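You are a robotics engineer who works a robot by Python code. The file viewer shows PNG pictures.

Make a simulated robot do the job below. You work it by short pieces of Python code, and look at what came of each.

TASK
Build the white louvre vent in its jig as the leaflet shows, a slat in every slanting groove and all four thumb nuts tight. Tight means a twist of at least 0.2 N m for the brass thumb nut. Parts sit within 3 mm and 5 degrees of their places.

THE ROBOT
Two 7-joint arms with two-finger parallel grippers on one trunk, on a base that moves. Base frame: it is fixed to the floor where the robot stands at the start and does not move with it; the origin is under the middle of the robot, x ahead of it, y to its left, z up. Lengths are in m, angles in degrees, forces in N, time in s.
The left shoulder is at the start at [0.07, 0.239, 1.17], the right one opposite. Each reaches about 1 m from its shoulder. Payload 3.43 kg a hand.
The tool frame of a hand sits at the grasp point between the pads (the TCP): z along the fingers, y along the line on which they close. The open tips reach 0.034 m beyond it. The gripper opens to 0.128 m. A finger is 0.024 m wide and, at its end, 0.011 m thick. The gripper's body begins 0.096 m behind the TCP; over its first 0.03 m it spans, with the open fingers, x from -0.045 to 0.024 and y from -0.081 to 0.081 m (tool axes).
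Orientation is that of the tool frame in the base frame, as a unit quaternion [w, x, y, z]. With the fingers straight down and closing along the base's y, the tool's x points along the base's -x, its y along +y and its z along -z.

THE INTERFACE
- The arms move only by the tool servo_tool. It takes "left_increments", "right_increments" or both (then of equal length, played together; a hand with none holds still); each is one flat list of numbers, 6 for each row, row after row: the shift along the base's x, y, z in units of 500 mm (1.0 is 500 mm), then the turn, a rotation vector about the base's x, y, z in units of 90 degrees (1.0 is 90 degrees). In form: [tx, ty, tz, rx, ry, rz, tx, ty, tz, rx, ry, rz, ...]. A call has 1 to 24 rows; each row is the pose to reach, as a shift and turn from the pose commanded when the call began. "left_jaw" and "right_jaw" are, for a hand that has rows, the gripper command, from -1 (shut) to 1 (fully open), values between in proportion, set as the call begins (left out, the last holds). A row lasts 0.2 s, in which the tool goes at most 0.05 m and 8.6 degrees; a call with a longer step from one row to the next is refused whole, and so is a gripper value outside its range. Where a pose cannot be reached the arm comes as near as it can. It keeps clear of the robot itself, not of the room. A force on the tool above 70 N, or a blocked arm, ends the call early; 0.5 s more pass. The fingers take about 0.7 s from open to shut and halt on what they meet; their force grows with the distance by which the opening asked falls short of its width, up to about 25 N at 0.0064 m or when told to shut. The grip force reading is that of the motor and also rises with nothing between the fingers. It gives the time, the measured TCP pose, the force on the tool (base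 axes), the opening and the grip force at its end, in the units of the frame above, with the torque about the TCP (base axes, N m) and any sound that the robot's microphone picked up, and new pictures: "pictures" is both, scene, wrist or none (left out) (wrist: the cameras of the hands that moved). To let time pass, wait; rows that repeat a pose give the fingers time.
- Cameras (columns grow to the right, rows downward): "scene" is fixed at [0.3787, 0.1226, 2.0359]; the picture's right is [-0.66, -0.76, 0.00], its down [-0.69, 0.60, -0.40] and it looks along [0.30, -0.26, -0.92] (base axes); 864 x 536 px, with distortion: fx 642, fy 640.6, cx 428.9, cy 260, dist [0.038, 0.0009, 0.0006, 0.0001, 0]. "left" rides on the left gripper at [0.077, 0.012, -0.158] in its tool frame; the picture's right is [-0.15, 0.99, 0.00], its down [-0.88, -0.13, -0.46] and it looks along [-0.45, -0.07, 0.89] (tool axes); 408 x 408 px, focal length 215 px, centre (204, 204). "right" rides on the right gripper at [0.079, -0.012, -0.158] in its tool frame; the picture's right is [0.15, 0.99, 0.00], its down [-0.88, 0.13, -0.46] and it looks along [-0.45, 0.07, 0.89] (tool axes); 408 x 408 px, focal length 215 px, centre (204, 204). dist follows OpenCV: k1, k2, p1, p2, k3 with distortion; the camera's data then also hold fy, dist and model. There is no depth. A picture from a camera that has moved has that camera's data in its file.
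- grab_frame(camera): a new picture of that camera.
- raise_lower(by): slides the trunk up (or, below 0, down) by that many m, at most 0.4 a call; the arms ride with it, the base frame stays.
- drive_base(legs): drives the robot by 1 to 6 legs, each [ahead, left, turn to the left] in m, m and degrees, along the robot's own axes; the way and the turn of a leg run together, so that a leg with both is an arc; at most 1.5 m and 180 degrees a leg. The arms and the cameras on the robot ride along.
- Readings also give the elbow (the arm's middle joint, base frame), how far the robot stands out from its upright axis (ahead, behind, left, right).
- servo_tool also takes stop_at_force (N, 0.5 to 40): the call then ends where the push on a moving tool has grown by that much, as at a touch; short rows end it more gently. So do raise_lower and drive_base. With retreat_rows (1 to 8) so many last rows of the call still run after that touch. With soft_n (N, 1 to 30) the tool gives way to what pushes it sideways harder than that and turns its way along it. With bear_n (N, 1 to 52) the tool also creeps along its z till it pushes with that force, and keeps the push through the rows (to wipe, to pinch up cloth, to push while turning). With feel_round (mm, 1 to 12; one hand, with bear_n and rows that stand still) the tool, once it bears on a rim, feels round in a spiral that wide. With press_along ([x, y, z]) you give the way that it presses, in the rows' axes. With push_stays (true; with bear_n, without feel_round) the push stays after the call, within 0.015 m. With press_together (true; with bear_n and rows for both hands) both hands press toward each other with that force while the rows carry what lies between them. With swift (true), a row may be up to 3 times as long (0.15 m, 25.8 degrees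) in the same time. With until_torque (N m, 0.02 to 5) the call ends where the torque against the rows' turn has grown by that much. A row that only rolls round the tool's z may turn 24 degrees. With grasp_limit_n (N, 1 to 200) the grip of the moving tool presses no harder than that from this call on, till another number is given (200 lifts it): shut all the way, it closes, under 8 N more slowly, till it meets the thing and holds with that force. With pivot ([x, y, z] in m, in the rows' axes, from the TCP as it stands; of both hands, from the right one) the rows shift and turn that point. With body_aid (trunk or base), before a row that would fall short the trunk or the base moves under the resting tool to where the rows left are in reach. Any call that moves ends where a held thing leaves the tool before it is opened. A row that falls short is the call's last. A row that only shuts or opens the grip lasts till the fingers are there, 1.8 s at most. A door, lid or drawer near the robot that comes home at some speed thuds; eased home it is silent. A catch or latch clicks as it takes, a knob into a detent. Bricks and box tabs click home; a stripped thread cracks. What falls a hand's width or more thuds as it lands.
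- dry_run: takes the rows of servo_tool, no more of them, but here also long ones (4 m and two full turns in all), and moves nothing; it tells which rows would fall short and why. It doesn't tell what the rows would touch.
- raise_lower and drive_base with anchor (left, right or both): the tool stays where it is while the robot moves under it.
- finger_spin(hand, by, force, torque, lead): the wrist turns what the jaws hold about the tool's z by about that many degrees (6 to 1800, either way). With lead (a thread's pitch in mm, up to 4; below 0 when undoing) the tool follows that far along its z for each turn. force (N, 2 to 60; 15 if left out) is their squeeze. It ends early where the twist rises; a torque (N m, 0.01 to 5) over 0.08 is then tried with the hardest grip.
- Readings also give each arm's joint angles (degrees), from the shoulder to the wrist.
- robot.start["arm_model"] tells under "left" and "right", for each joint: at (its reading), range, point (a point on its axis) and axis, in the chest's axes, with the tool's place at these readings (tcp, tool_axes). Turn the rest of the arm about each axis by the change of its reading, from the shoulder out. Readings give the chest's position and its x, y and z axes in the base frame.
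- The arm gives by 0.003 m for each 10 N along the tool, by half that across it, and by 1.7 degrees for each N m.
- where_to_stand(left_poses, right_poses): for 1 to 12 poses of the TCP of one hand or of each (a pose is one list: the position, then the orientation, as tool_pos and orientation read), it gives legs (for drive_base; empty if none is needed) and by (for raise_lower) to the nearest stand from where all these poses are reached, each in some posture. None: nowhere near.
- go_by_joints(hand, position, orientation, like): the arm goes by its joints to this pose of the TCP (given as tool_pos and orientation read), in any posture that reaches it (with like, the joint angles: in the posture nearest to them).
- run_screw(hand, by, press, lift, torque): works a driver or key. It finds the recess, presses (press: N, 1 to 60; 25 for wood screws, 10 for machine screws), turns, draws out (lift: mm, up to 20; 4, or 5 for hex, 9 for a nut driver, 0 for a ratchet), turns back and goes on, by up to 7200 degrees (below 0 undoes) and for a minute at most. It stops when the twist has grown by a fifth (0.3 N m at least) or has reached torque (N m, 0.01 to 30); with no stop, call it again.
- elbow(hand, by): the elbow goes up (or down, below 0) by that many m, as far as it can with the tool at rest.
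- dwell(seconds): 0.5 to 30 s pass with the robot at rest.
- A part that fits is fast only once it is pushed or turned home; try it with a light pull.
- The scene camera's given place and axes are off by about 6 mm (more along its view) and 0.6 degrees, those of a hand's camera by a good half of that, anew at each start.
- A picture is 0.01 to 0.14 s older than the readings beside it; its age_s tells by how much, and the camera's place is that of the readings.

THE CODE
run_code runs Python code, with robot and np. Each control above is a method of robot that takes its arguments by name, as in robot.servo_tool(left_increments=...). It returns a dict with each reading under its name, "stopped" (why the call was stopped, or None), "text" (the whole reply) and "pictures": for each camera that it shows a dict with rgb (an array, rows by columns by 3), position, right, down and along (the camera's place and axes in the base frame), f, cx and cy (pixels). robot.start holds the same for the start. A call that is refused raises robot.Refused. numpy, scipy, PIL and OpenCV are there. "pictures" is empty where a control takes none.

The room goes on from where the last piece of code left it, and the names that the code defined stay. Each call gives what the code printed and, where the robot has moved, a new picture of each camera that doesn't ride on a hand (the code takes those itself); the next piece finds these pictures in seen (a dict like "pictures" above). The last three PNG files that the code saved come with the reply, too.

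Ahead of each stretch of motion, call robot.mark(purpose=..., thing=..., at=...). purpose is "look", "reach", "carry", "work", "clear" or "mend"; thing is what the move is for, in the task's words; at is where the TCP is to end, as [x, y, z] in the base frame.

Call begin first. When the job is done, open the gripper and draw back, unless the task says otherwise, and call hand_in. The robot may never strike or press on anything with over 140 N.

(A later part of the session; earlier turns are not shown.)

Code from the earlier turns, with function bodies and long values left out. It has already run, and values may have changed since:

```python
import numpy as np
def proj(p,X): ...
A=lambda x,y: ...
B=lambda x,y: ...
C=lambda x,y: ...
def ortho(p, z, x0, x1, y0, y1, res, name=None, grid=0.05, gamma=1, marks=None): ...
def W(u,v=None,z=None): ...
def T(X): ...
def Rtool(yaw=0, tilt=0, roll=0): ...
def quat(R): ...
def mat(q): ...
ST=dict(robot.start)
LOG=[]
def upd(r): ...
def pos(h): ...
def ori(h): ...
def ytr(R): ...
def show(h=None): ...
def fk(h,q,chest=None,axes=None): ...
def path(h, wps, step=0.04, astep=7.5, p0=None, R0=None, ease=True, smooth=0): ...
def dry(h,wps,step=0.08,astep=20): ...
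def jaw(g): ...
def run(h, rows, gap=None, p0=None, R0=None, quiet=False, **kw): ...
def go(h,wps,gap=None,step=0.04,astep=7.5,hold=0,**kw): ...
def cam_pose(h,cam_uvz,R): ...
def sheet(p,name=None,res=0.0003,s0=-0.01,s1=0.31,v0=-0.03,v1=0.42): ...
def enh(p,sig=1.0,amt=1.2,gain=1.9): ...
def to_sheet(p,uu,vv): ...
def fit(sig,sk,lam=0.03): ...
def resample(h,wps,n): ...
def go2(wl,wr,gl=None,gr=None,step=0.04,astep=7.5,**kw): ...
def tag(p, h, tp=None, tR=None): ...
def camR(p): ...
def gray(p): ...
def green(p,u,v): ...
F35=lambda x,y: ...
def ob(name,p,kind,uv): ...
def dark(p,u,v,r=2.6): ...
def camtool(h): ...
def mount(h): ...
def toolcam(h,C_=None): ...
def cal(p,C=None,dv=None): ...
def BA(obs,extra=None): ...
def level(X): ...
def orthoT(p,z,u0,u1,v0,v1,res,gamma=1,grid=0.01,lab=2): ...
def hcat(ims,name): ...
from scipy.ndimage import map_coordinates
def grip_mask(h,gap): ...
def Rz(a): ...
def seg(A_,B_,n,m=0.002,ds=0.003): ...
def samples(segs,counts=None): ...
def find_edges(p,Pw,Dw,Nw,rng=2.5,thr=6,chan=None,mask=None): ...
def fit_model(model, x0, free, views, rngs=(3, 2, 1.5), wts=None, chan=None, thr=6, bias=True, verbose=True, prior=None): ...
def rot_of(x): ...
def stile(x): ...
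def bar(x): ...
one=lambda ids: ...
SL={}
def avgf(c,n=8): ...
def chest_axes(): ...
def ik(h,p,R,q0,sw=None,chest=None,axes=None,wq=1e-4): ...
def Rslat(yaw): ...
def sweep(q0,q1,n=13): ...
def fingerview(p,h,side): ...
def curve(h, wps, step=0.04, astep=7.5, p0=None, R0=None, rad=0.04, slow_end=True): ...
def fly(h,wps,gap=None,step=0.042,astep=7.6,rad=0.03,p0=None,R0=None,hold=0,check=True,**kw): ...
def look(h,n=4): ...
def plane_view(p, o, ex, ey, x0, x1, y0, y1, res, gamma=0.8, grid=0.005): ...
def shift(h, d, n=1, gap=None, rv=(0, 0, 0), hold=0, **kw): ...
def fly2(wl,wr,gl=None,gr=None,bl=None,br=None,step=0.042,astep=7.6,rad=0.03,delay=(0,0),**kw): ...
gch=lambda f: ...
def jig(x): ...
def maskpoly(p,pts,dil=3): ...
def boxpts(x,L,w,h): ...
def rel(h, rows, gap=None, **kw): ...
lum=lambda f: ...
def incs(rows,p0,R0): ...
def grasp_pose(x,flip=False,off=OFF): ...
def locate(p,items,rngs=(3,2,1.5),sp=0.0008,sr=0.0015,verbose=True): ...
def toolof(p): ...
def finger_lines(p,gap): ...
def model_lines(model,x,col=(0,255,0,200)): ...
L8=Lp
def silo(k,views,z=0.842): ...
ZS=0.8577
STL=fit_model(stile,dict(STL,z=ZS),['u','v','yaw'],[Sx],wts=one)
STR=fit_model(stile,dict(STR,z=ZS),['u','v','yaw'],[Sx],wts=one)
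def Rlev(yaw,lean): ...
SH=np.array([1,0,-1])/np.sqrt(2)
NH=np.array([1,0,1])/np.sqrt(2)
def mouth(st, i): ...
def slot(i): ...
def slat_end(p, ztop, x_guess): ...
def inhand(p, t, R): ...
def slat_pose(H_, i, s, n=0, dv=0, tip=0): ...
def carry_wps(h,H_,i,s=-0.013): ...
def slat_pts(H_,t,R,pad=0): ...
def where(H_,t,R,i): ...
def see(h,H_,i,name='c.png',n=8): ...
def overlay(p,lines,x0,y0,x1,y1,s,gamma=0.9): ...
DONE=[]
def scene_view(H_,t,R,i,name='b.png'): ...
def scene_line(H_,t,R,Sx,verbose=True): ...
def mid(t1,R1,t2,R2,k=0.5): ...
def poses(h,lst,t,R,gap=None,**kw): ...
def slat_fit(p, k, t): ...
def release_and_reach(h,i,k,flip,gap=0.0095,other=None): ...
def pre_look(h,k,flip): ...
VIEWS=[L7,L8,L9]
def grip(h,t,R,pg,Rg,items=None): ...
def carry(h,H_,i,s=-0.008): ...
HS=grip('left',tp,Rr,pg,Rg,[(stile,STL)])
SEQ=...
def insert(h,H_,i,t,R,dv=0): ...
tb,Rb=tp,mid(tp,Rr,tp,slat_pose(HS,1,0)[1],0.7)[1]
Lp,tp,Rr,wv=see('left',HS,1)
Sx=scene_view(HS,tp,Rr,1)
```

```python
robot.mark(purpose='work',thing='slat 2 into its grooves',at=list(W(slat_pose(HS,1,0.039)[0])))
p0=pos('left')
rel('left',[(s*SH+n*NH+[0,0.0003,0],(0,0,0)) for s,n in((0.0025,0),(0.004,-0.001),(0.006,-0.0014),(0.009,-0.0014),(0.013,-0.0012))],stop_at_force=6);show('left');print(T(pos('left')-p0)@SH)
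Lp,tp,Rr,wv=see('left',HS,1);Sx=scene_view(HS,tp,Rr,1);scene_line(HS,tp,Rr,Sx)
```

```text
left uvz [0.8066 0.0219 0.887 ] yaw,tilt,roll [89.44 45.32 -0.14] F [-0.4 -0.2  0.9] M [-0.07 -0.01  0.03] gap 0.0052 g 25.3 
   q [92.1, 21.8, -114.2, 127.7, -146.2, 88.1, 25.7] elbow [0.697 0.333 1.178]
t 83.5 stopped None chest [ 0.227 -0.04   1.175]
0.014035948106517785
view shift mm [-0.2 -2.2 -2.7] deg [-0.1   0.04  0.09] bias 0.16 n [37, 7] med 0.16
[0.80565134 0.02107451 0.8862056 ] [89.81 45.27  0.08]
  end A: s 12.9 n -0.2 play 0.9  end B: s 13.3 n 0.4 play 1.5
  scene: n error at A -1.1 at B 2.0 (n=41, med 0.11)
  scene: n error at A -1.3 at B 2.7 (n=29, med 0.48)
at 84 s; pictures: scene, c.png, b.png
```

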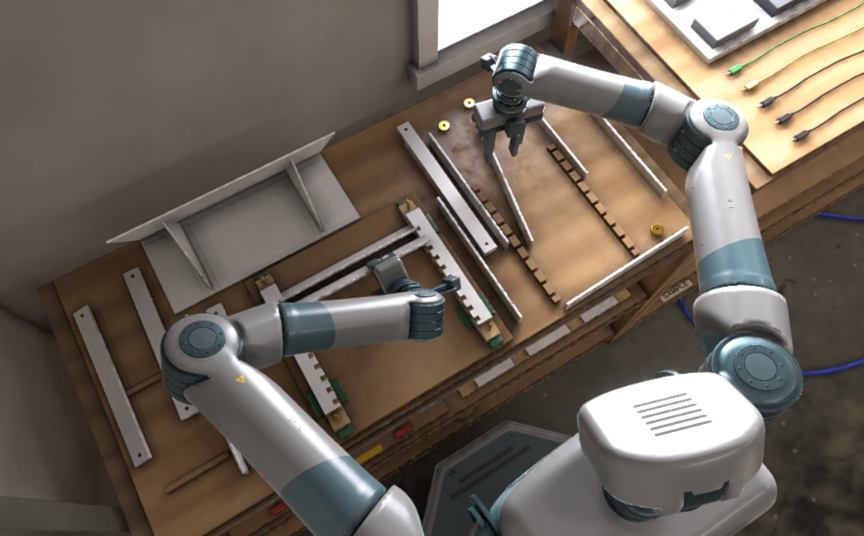

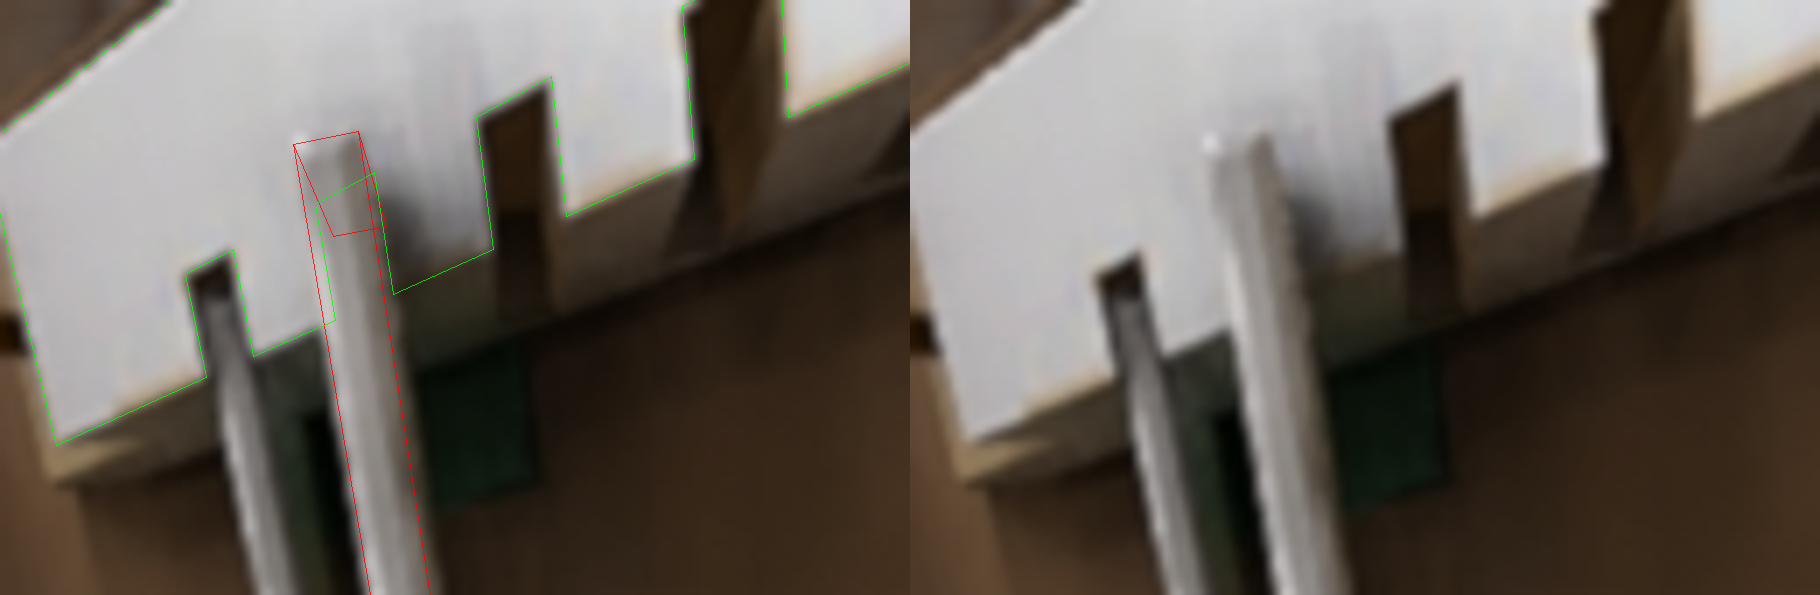

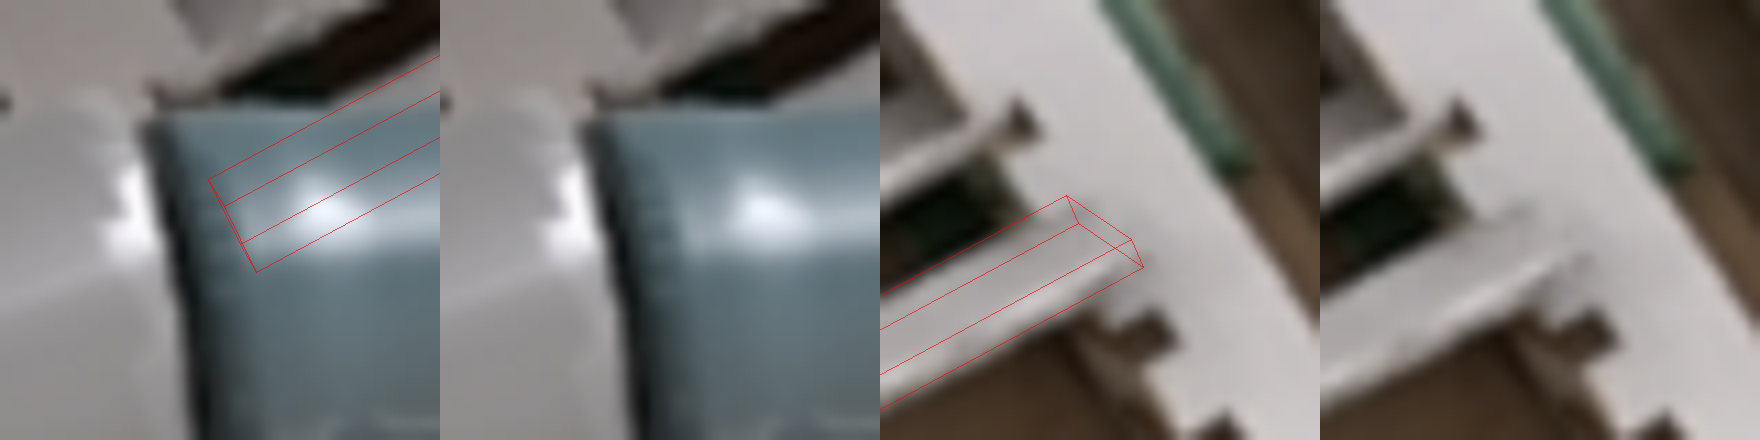

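```python
p1=pos('left')
rel('left',[(s*SH+0.0002*NH,(0,0,0)) for s in(0.005,0.01,0.015,0.02,0.024,0.027,0.03,0.033)],stop_at_force=9);show('left');print(13+1000*T(pos('left')-p1)@SH)
def check_view(h):
    p=avgf(h,4);x0=130 if h=='left' else 150;Sx=avgf('scene',6)
    hcat([overlay(p,[],x0-20,0,x0+130,200,4,1.1),orthoT(Sx,ZS,0.58,0.94,-0.14,0.25,0.00045,0.9,0.1,1)],'c.png')
check_view('left')
```

```text
>> ["stopped in row 8 (left hand): the force on the tool changed by as much as was asked; the commanded pose now lies on the row's line, as far along as the tool got"]
left uvz [0.8256 0.0222 0.8701] yaw,tilt,roll [90.04 45.3   0.46] F [-2.5  1.7  2. ] M [-0.05 -0.01 -0.03] gap 0.0052 g 24.4 
   q [90.4, 21.5, -114.8, 123.6, -147.7, 85.8, 24.2] elbow [0.698 0.333 1.16 ]
t 85.8 stopped stopped in row 8 (left hand): the force on the tool changed by as much as was asked; the commanded pose now lies on the row's line, as far along as the tool got chest [ 0.227 -0.04   1.175]
38.32946580754813
at 86 s; pictures: scene, c.png
```

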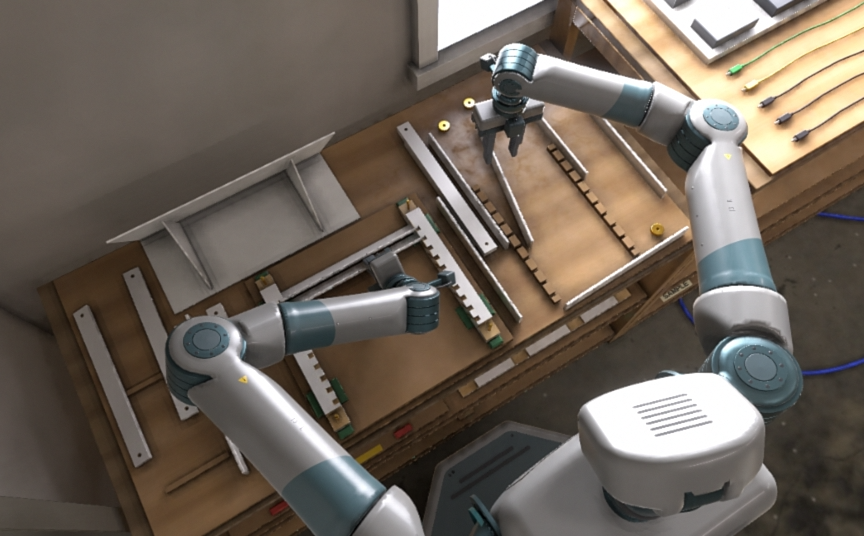

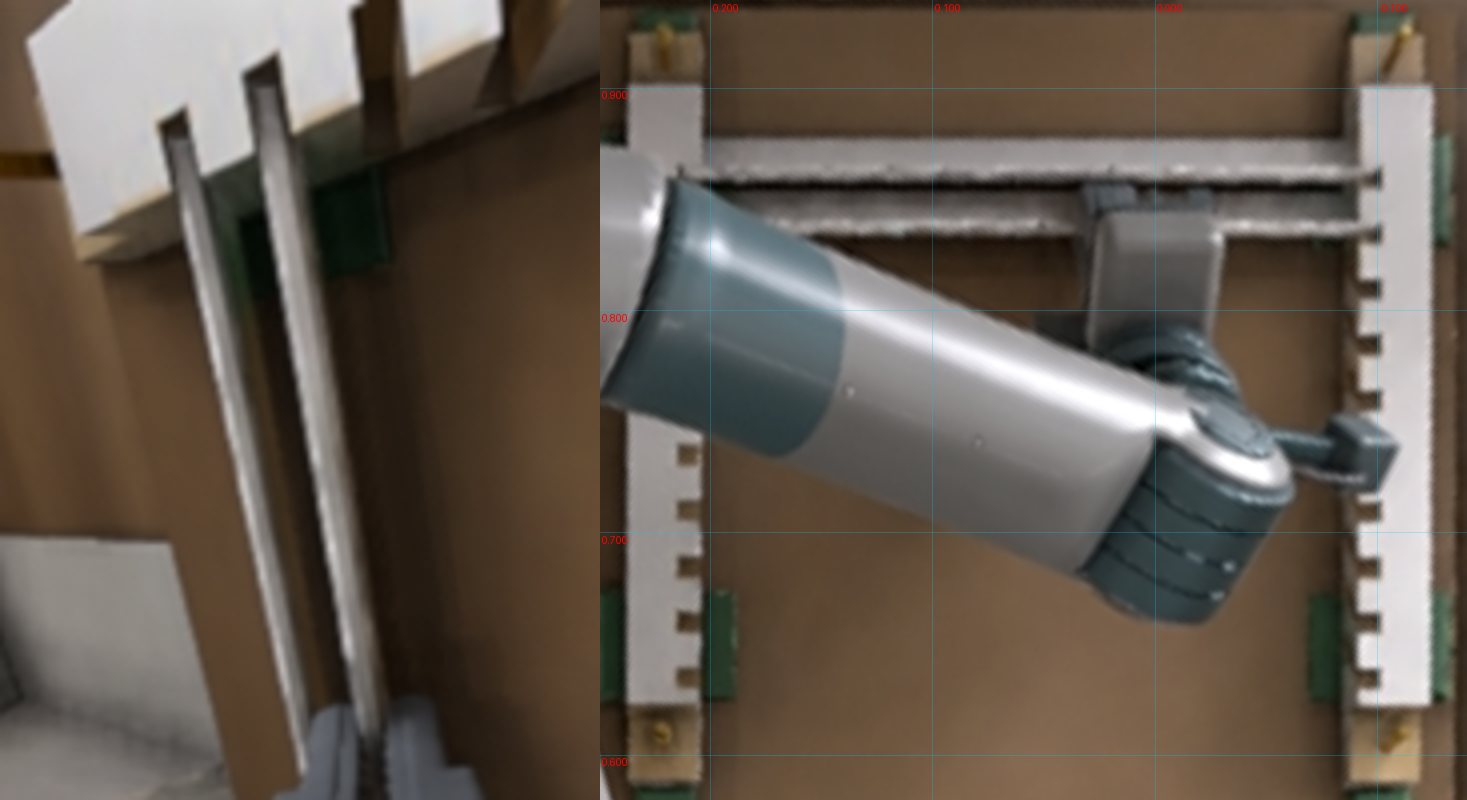

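```python
def refit_stiles(mask=None):
    global STL,STR
    Sx=avgf('scene',10)
    if mask is not None:Sx['mask']=mask
    for j in DONE:
        a,b,yw=slot(j);m=maskpoly(Sx,np.array([e+s*SH+k*NH for e in(a,b) for s in(0.003,0.04) for k in(-0.003,0.003)]),1)
        Sx['mask']=m if 'mask' not in Sx else Sx['mask']|m
    STL=fit_model(stile,STL,['u','v','yaw'],[Sx],wts=one,rngs=(1.5,1.2));STR=fit_model(stile,STR,['u','v','yaw'],[Sx],wts=one,rngs=(1.5,1.2))
    return Sx
def shut_and_measure(h,items=None):
    shift(h,(0,0,0),gap=0);show(h)
    p,t,R=look(h,6)
    if items: t,R=locate(p,items);VIEWS.append(p)
    else: t=t.copy();t[2]=(t[2]+pos(h)[2])/2
    print(T(t),ytr(R));H_=inhand(p,t,R);H_['pic']=p
    overlay(p,[(t+np.array([[H_['xa'],-.006,H_['ztop']],[H_['xa'],.006,H_['ztop']]])@R.T,(255,0,0,255))],100,0,320,230,3.5).save('a.png')
    if not 0.003<ST[h+'_finger_gap']<0.007 or abs(H_['xa']-0.122)>0.006: raise RuntimeError('odd grip')
    return H_
def next_slat(h,i,k,flip,gap=0.016,items=None,dz=0):
    robot.mark(purpose='clear',thing='slat %d'%(i+1),at=list(W(T(pos(h))-0.05*SH)))
    shift(h,(0,0,0),gap=gap);DONE.append(i)
    p,R=grasp_pose(dict(SL[k]),flip);p=p+[0,0,dz];y1=SL[k]['yaw']+(180 if flip else 0)
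    t_=T(pos(h));a=t_-0.05*SH;b=p+[0,0,0.075];w=[(a,None)]
    for f in(0.25,0.5,0.75):w.append((a+(b-a)*f+[0,0,0.045*np.sin(np.pi*f)],Rlev(90+(y1-90)*f,45*(1-f))))
    robot.mark(purpose='reach',thing='slat %d'%(i+2),at=list(W(p)))
    fly(h,w+[(b,R),(p+[0,0,0.04],R),(p,R)],rad=0.02);show(h)
    return shut_and_measure(h,items)
def carry(h,H_,i,lift=0.95):
    t_=T(pos(h));y0=ytr(ori(h))[0]%360;y0=y0-360 if y0>270 else y0
    p,R=slat_pose(H_,i,-0.0015,0.0065);top=np.array([t_[0],t_[1],lift]);end=p+0.02*NH+[0,0,0.04];w=[(top,None)]
    for k in(0.25,0.5,0.75):w.append((top+(end-top)*k+[0,0,0.03*np.sin(np.pi*k)],Rlev(y0+(90-y0)*k,45*k)))
    robot.mark(purpose='carry',thing='slat %d to its grooves'%(i+1),at=list(W(slat_pose(H_,i,0.039)[0])))
    fly(h,w+[(end,R),(p+0.02*NH,R),(p,R)],rad=0.015);show(h)
HS=next_slat('left',1,'C',True,items=[(stile,STL)])
Sx=refit_stiles()
carry('left',HS,2)
Lp,tp,Rr,wv=see('left',HS,2)
```

```text
>> ["left joints allow a turn about the tool's z of: [210.0, -130.0]"]
left uvz [0.8181 0.3806 0.8614] yaw,tilt,roll [-179.82    0.01   -0.11] F [-0.2  0.3  0.1] M [ 0.01  0.05 -0.02] gap 0.0159 g 0.1 
   q [87.0, 60.3, -97.5, 97.7, -93.0, 79.8, 37.8] elbow [0.528 0.555 1.157]
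t 90.8 stopped None chest [ 0.226 -0.039  1.176]
left uvz [0.8184 0.3803 0.8614] yaw,tilt,roll [-179.82    0.02   -0.23] F [-0.2  0.5  0.1] M [-0.02 -0.03  0.01] gap 0.0049 g 25.1 
   q [87.0, 60.2, -97.5, 97.6, -93.0, 79.8, 37.8] elbow [0.531 0.557 1.16 ]
t 91.4 stopped None chest [ 0.226 -0.039  1.176]
view shift mm [ 0.7  0.6 -1.9] deg [0.04 0.01 0.08] bias -0.00 n [28] med 0.05
[0.81911728 0.38082049 0.86112968] [-179.71    0.02   -0.18]
end x 0.1205 y0 0.0002 yaw -0.04 top z 0.0192 lead z 0.0520 0.0519
{'u': 0.7624, 'v': 0.2211, 'yaw': -0.14} bias [0.25] n [131] med 0.08
{'u': 0.7617, 'v': -0.1079, 'yaw': 179.81} bias [0.14] n [132] med 0.06
  >> ["left joints allow a turn about the tool's z of: [230.0, -180.0]"]
left uvz [0.7753 0.0213 0.9002] yaw,tilt,roll [89.75 45.11 -0.47] F [-0.3 -0.5 -0.4] M [0.01 0.02 0.02] gap 0.0049 g 24.9 
   q [91.6, 21.4, -112.2, 133.0, -145.1, 93.4, 28.1] elbow [0.701 0.329 1.172]
t 96.4 stopped None chest [ 0.225 -0.041  1.175]
view shift mm [ 0.2 -2.  -0.5] deg [-0.01  0.05  0.09] bias 0.26 n [37, 0] med 0.10
[0.77533836 0.01951918 0.90188638] [90.05 44.99 -0.24]
  end A: s -3.8 n 7.6 play 0.9  end B: s -3.6 n 5.7 play 2.2
at 96 s; pictures: scene, a.png, c.png
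```

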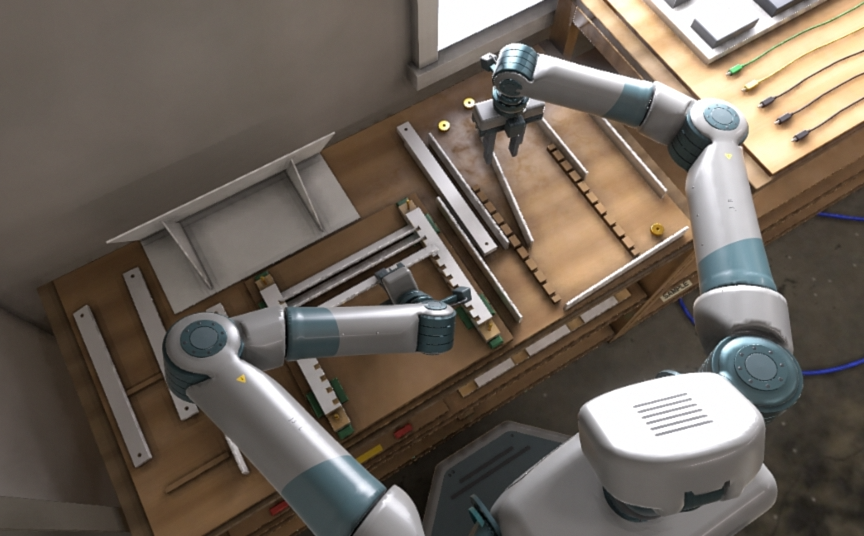

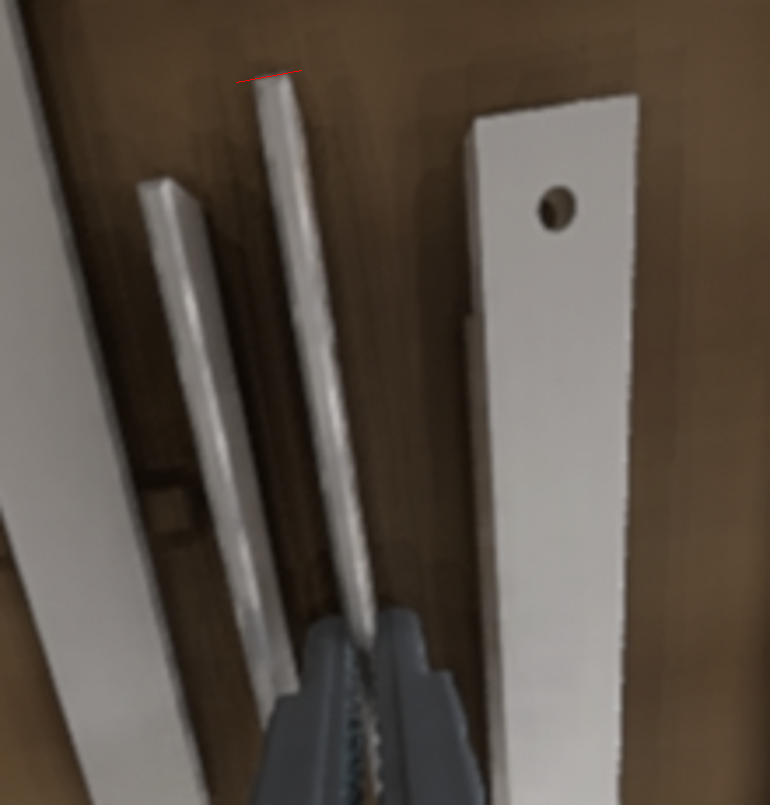

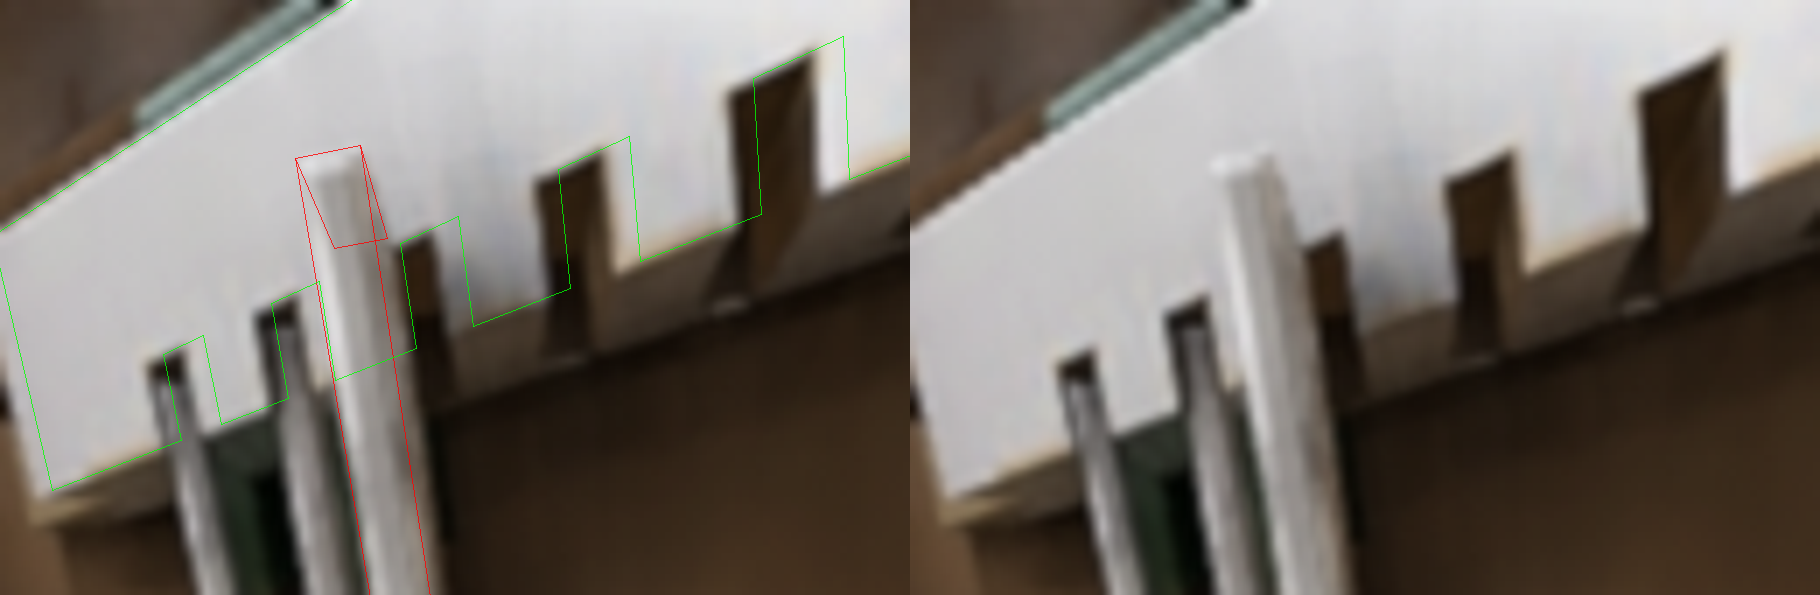

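```python
_locate=locate
def locate(p,items,rngs=(6,4,2.5,1.5),sp=0.0013,sr=0.0015,verbose=True): return _locate(p,items,rngs,sp,sr,verbose)
Lp,tp,Rr,wv=see('left',HS,2);Sx=avgf('scene');scene_line(HS,tp,Rr,Sx)
```

```text
view shift mm [-0.5 -2.4 -2.6] deg [-0.07  0.23 -0.04] bias -0.02 n [55, 1] med 0.12
[0.77451466 0.01879998 0.89933273] [89.87 44.82 -0.42]
  end A: s -2.8 n 4.9 play 0.0  end B: s -1.9 n 3.4 play 3.0
  scene: n error at A -0.3 at B 0.0 (n=36, med 0.09)
  scene: n error at A 0.1 at B -0.7 (n=28, med 0.69)
at 96 s; pictures: c.png
```

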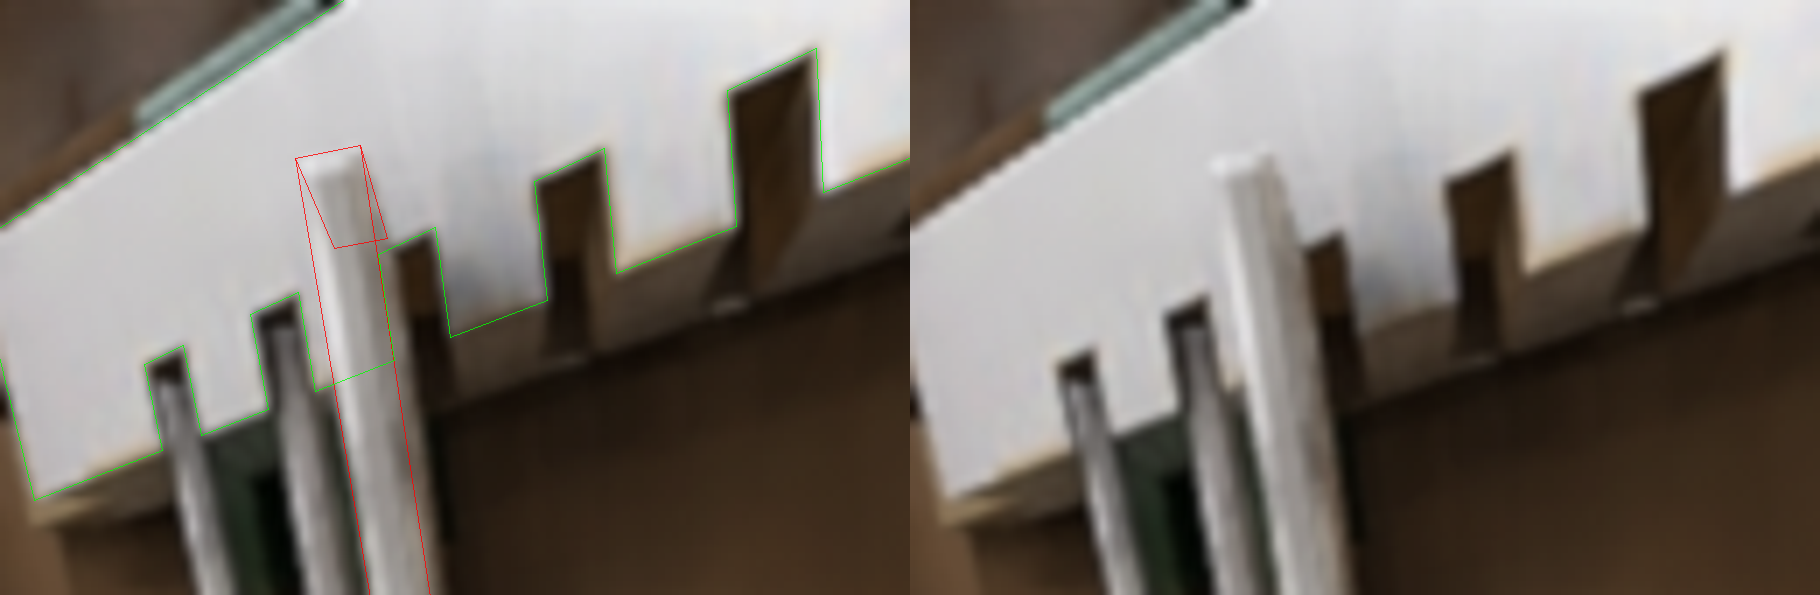

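```python
SEQ=((-0.0012,0.004),(0.0,0.002),(0.0003,0.0),(0.0008,-0.0013),(0.003,-0.0014),(0.006,-0.0012),(0.010,-0.0007),(0.015,-0.0003),(0.020,-0.0002),(0.025,0),(0.030,0),(0.034,0),(0.038,0),(0.0415,0))
def insert(h,H_,i,t,R,dv=0,k=0.4,force=11):
    robot.mark(purpose='work',thing='slat %d into its grooves'%(i+1),at=list(W(slat_pose(H_,i,0.039)[0])))
    p0=pos(h);s0=np.mean(where(H_,t,R,i)[:,0]);Rb=mid(t,R,t,slat_pose(H_,i,0)[1],k)[1]
    c=(H_['A']+H_['B'])/2;tb=t+R@c-Rb@c
    poses(h,[slat_pose(H_,i,s,n,dv) for s,n in SEQ],tb,Rb,stop_at_force=force);show(h)
    s=s0+T(pos(h)-p0)@SH;print('depth mm %.1f'%(s*1000));check_view(h);return s
s=insert('left',HS,2,tp,Rr)
```

```text
end A: s -2.8 n 4.9 play 0.0  end B: s -1.9 n 3.4 play 3.0
left uvz [0.8018 0.0216 0.8687] yaw,tilt,roll [89.83 45.41 -0.06] F [-4.2  1.2  6.4] M [-0.06 -0.01  0.  ] gap 0.0049 g 24.4 
   q [88.7, 21.6, -114.7, 126.9, -149.4, 88.8, 26.0] elbow [0.697 0.333 1.154]
t 99.6 stopped None chest [ 0.223 -0.039  1.177]
depth mm 38.7
at 100 s; pictures: scene, c.png
```

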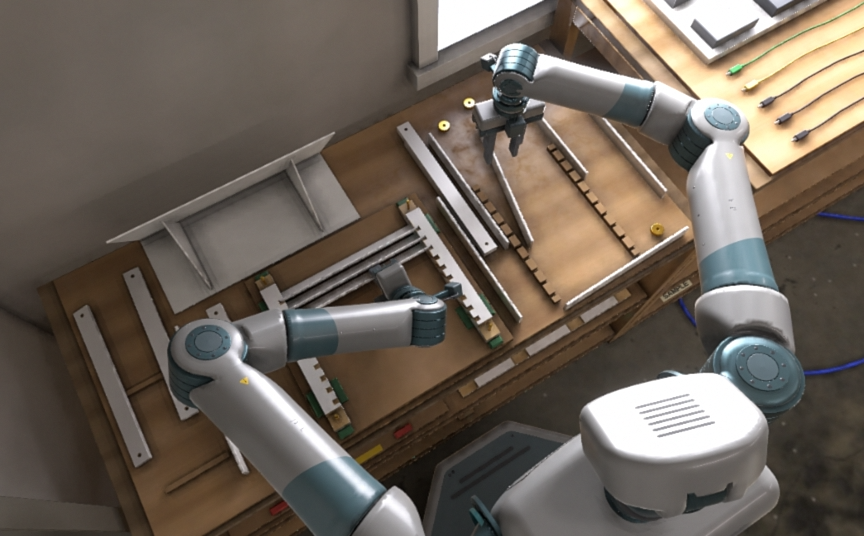

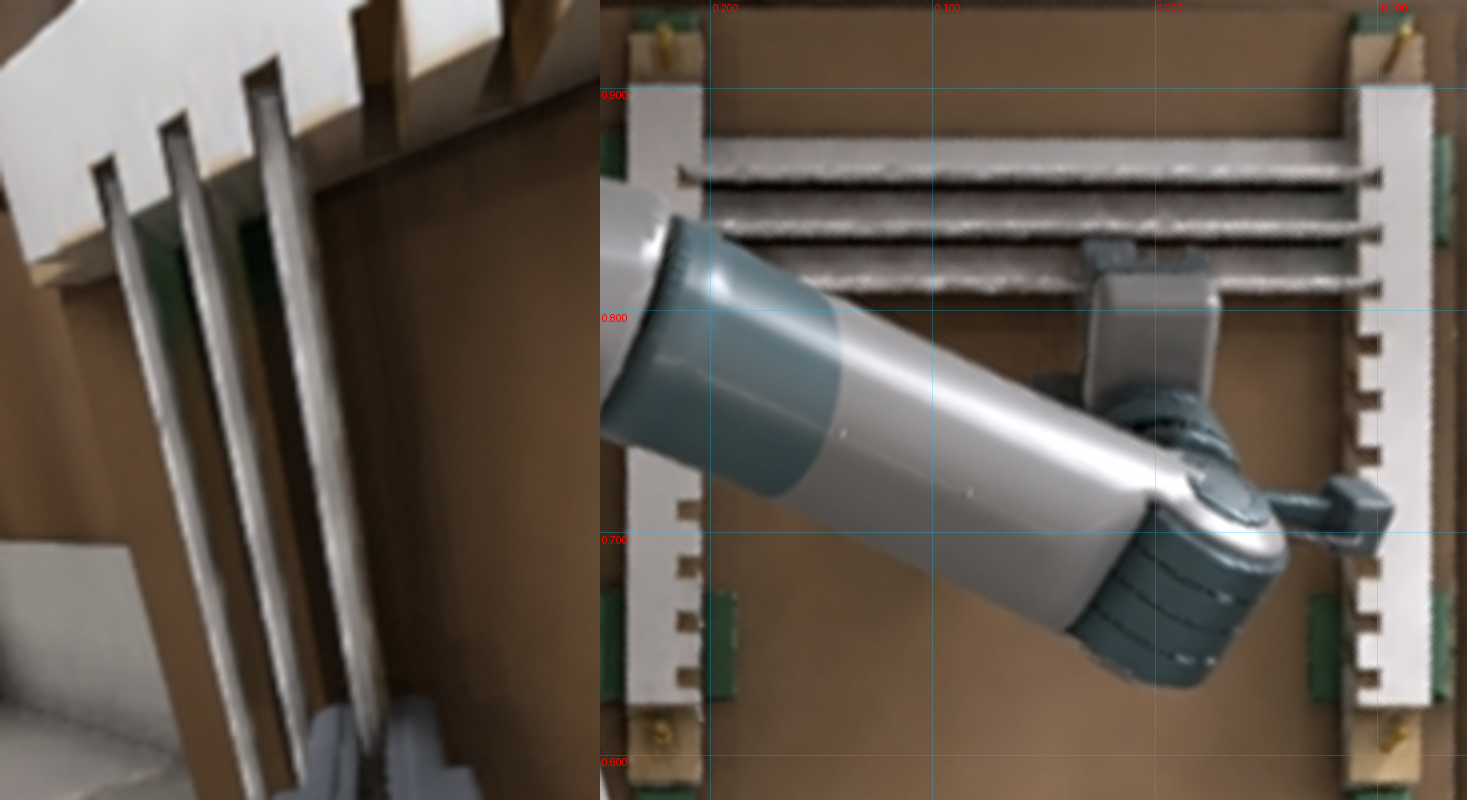

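```python
def release(h,i,gap):
    robot.mark(purpose='clear',thing='slat %d'%(i+1),at=list(W(T(pos(h))-0.05*SH)))
    f=-T(ST[h+'_contact_force'])@SH
    shift(h,-np.clip(f-2,0,8)*0.0003*SH,gap=gap);DONE.append(i)
def reach_wps(h,k,flip,dz=0):
    p,R=grasp_pose(dict(SL[k]),flip);p=p+[0,0,dz];y1=SL[k]['yaw']+(180 if flip else 0)
    t_=T(pos(h));a=t_-0.05*SH;b=p+[0,0,0.075];w=[(a,None)]
    for f in(0.25,0.5,0.75):w.append((a+(b-a)*f+[0,0,0.045*np.sin(np.pi*f)],Rlev(90+(y1-90)*f,45*(1-f))))
    return w+[(b,R),(p+[0,0,0.04],R),(p,R)]
def next_slat(h,i,k,flip,gap=0.016,items=None,dz=0):
    release(h,i,gap);w=reach_wps(h,k,flip,dz)
    robot.mark(purpose='reach',thing='slat %d'%(i+2),at=list(W(w[-1][0])))
    fly(h,w,rad=0.02);show(h);print(ST['stands out'])
    return shut_and_measure(h,items)
HS=next_slat('left',2,'D',True)
Sx=refit_stiles()
carry('left',HS,3)
Lp,tp,Rr,wv=see('left',HS,3);Sx=avgf('scene');scene_line(HS,tp,Rr,Sx)
```

```text
>> ["left joints allow a turn about the tool's z of: [200.0, -130.0]"]
left uvz [0.809  0.4062 0.8603] yaw,tilt,roll [179.6   -0.1   -0.12] F [0.  0.4 0.4] M [-0.02 -0.    0.03] gap 0.0161 g 0.0 
   q [88.8, 62.8, -99.2, 97.3, -91.8, 79.6, 34.1] elbow [0.513 0.568 1.158]
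t 105.1 stopped None chest [ 0.226 -0.04   1.168]
[0.786, 0.299, 0.682, 0.574]
left uvz [0.8088 0.4061 0.8604] yaw,tilt,roll [179.6   -0.1   -0.12] F [-0.2 -1.6  1. ] M [-0.03  0.    0.  ] gap 0.0049 g 24.6 
   q [88.8, 62.8, -99.2, 97.3, -91.8, 79.7, 34.1] elbow [0.513 0.568 1.158]
t 105.7 stopped None chest [ 0.226 -0.04   1.168]
[0.80861433 0.40618901 0.86100857] [179.6   -0.25  -0.14]
end x 0.1229 y0 -0.0003 yaw 0.34 top z 0.0185 lead z 0.0513 0.0527
{'u': 0.7626, 'v': 0.2211, 'yaw': -0.11} bias [0.25] n [126] med 0.06
{'u': 0.762, 'v': -0.1079, 'yaw': 179.82} bias [0.14] n [127] med 0.07
  >> ["left joints allow a turn about the tool's z of: [240.0, -180.0]"]
left uvz [0.7518 0.0246 0.9014] yaw,tilt,roll [89.92 45.04 -0.5 ] F [-0.3 -0.1 -1.2] M [-0.02 -0.02  0.  ] gap 0.0049 g 24.7 
   q [92.0, 20.6, -112.8, 136.7, -144.5, 96.6, 31.4] elbow [0.702 0.325 1.174]
t 110.6 stopped None chest [ 0.227 -0.04   1.17 ]
view shift mm [-0.3 -1.6 -1. ] deg [-0.22  0.22  0.05] bias 0.01 n [55, 9] med 0.12
[0.75161615 0.02212372 0.89914178] [90.22 44.83 -0.32]
  end A: s -2.0 n 6.7 play 1.0  end B: s 0.1 n 3.7 play 2.0
  scene: n error at A -0.9 at B 0.3 (n=36, med 0.10)
  scene: n error at A -0.6 at B -0.2 (n=25, med 0.87)
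at 111 s; pictures: scene, a.png, c.png
```

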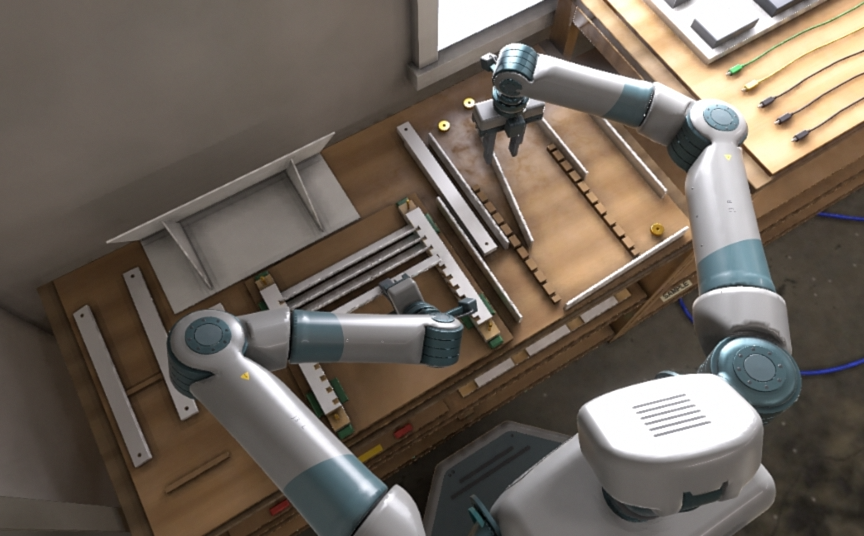

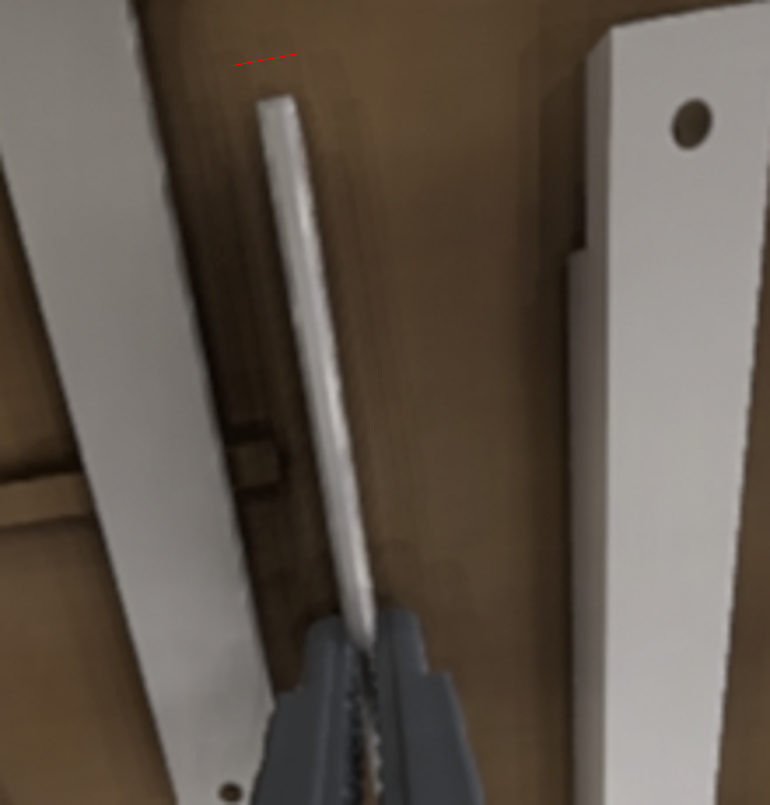

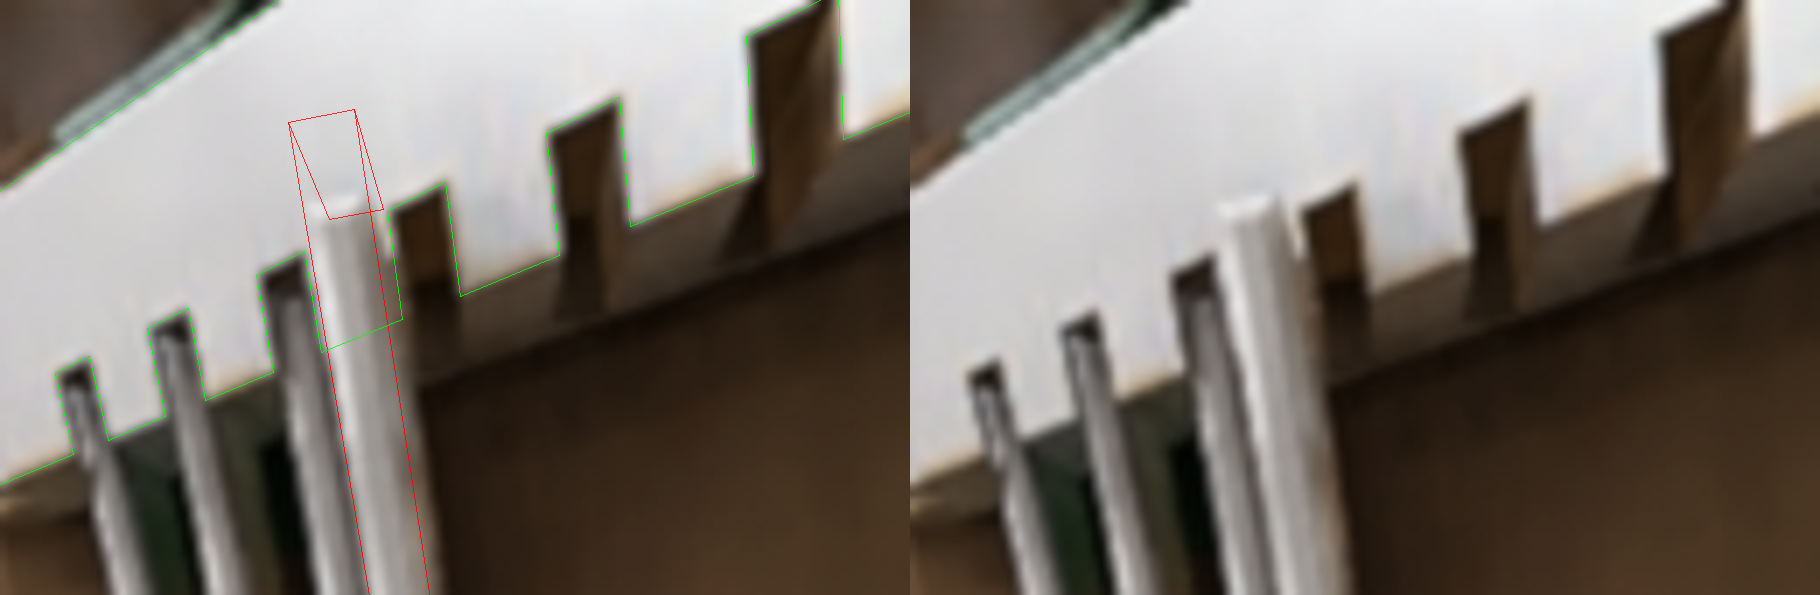

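```python
def slat_end(p,ztop,x_guess):
    c=toolcam(p['hand']);g=(p['f32'][...,2]*0.6+p['f32'][...,1]*0.4)
    xs_=np.arange(0.095,0.132,0.0001);I=0
    for y in(-0.0012,0,0.0012):
        uv=proj(c,np.stack([xs_,np.full(len(xs_),y),np.full(len(xs_),ztop)],1));I=I+map_coordinates(g,[uv[:,1],uv[:,0]],order=3,mode='nearest')/3
    G=I[:-10]-I[10:];k=G.argmax();w=np.clip(G-0.5*G[k],0,None)*(np.abs(np.arange(len(G))-k)<12)
    x=(w*xs_[5:-5]).sum()/w.sum();print('  end step %.0f of level %.0f -> %.0f'%(G[k],I[max(k-20,0)],I[min(k+30,len(I)-1)]))
    if G[k]<12: raise RuntimeError('end not found')
    return x,0,0
p_=HS['pic'];t,R=toolof(p_);t[2]=0.8607;HS=inhand(p_,t,R);HS['pic']=p_
where(HS,tp,Rr,3)
Rb=mid(tp,Rr,tp,slat_pose(HS,3,0)[1],0.3)[1];c=(HS['A']+HS['B'])/2
robot.mark(purpose='carry',thing='slat 4 to its grooves',at=list(W(slat_pose(HS,3,0.039)[0])))
poses('left',[slat_pose(HS,3,-0.0015,0.007),slat_pose(HS,3,-0.0015,0.006)],tp+Rr@c-Rb@c,Rb)
Lp,tp,Rr,wv=see('left',HS,3);Sx=avgf('scene');scene_line(HS,tp,Rr,Sx)
```

```text
end step 55 of level 118 -> 45
end x 0.1170 y0 0.0000 yaw 0.00 top z 0.0182 lead z 0.0510 0.0524
  end A: s -2.2 n 6.6 play 6.9  end B: s -0.2 n 3.6 play -3.9
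view shift mm [-0.6 -0.9 -2.9] deg [-0.49  0.22 -0.01] bias 0.06 n [64, 9] med 0.11
[0.75159649 0.01585303 0.89855546] [90.21 44.98 -0.  ]
  end A: s -1.4 n 5.9 play 0.9  end B: s -0.5 n 4.1 play 2.1
  scene: n error at A -0.6 at B 0.7 (n=33, med 0.12)
  scene: n error at A -0.9 at B 2.9 (n=20, med 0.82)
at 112 s; pictures: scene, c.png
```

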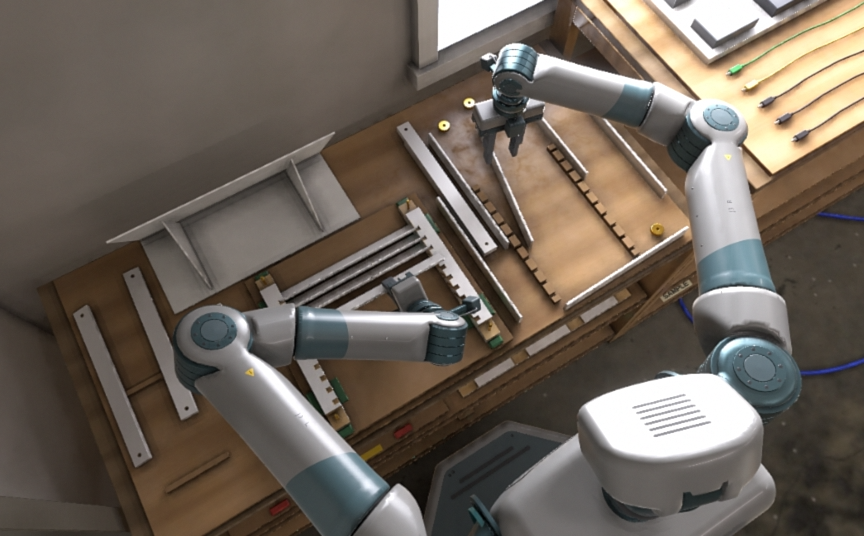

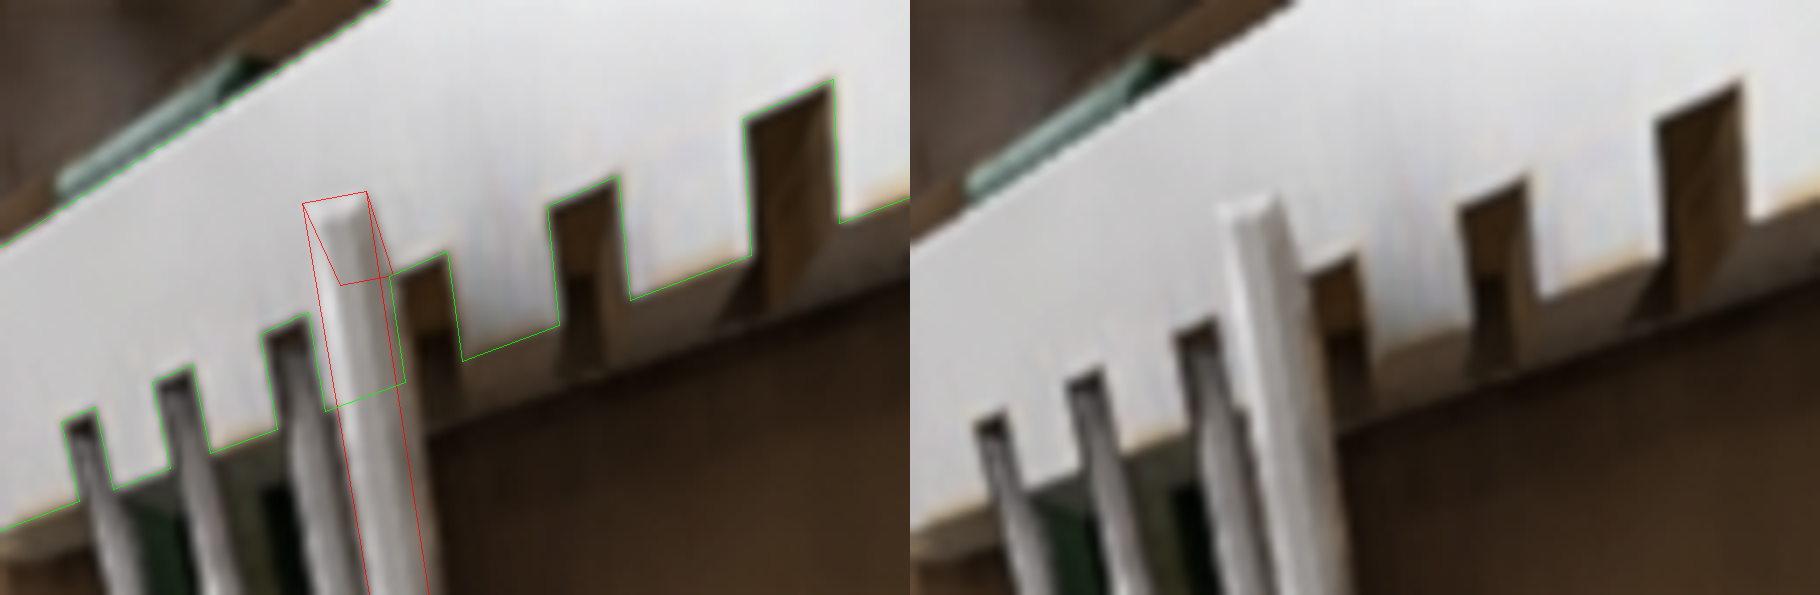

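```python
s=insert('left',HS,3,tp,Rr,k=0.8)
```

```text
end A: s -1.4 n 5.9 play 0.9  end B: s -0.5 n 4.1 play 2.1
left uvz [0.7774 0.0192 0.8681] yaw,tilt,roll [89.82 44.85  0.07] F [-1.9 -1.6  1.6] M [-0.31  0.01 -0.2 ] gap 0.0049 g 25.8 
   q [89.2, 20.4, -114.6, 130.5, -148.0, 92.4, 28.7] elbow [0.704 0.322 1.15 ]
t 114.8 stopped None chest [ 0.226 -0.04   1.17 ]
depth mm 39.8
at 115 s; pictures: scene, c.png
```

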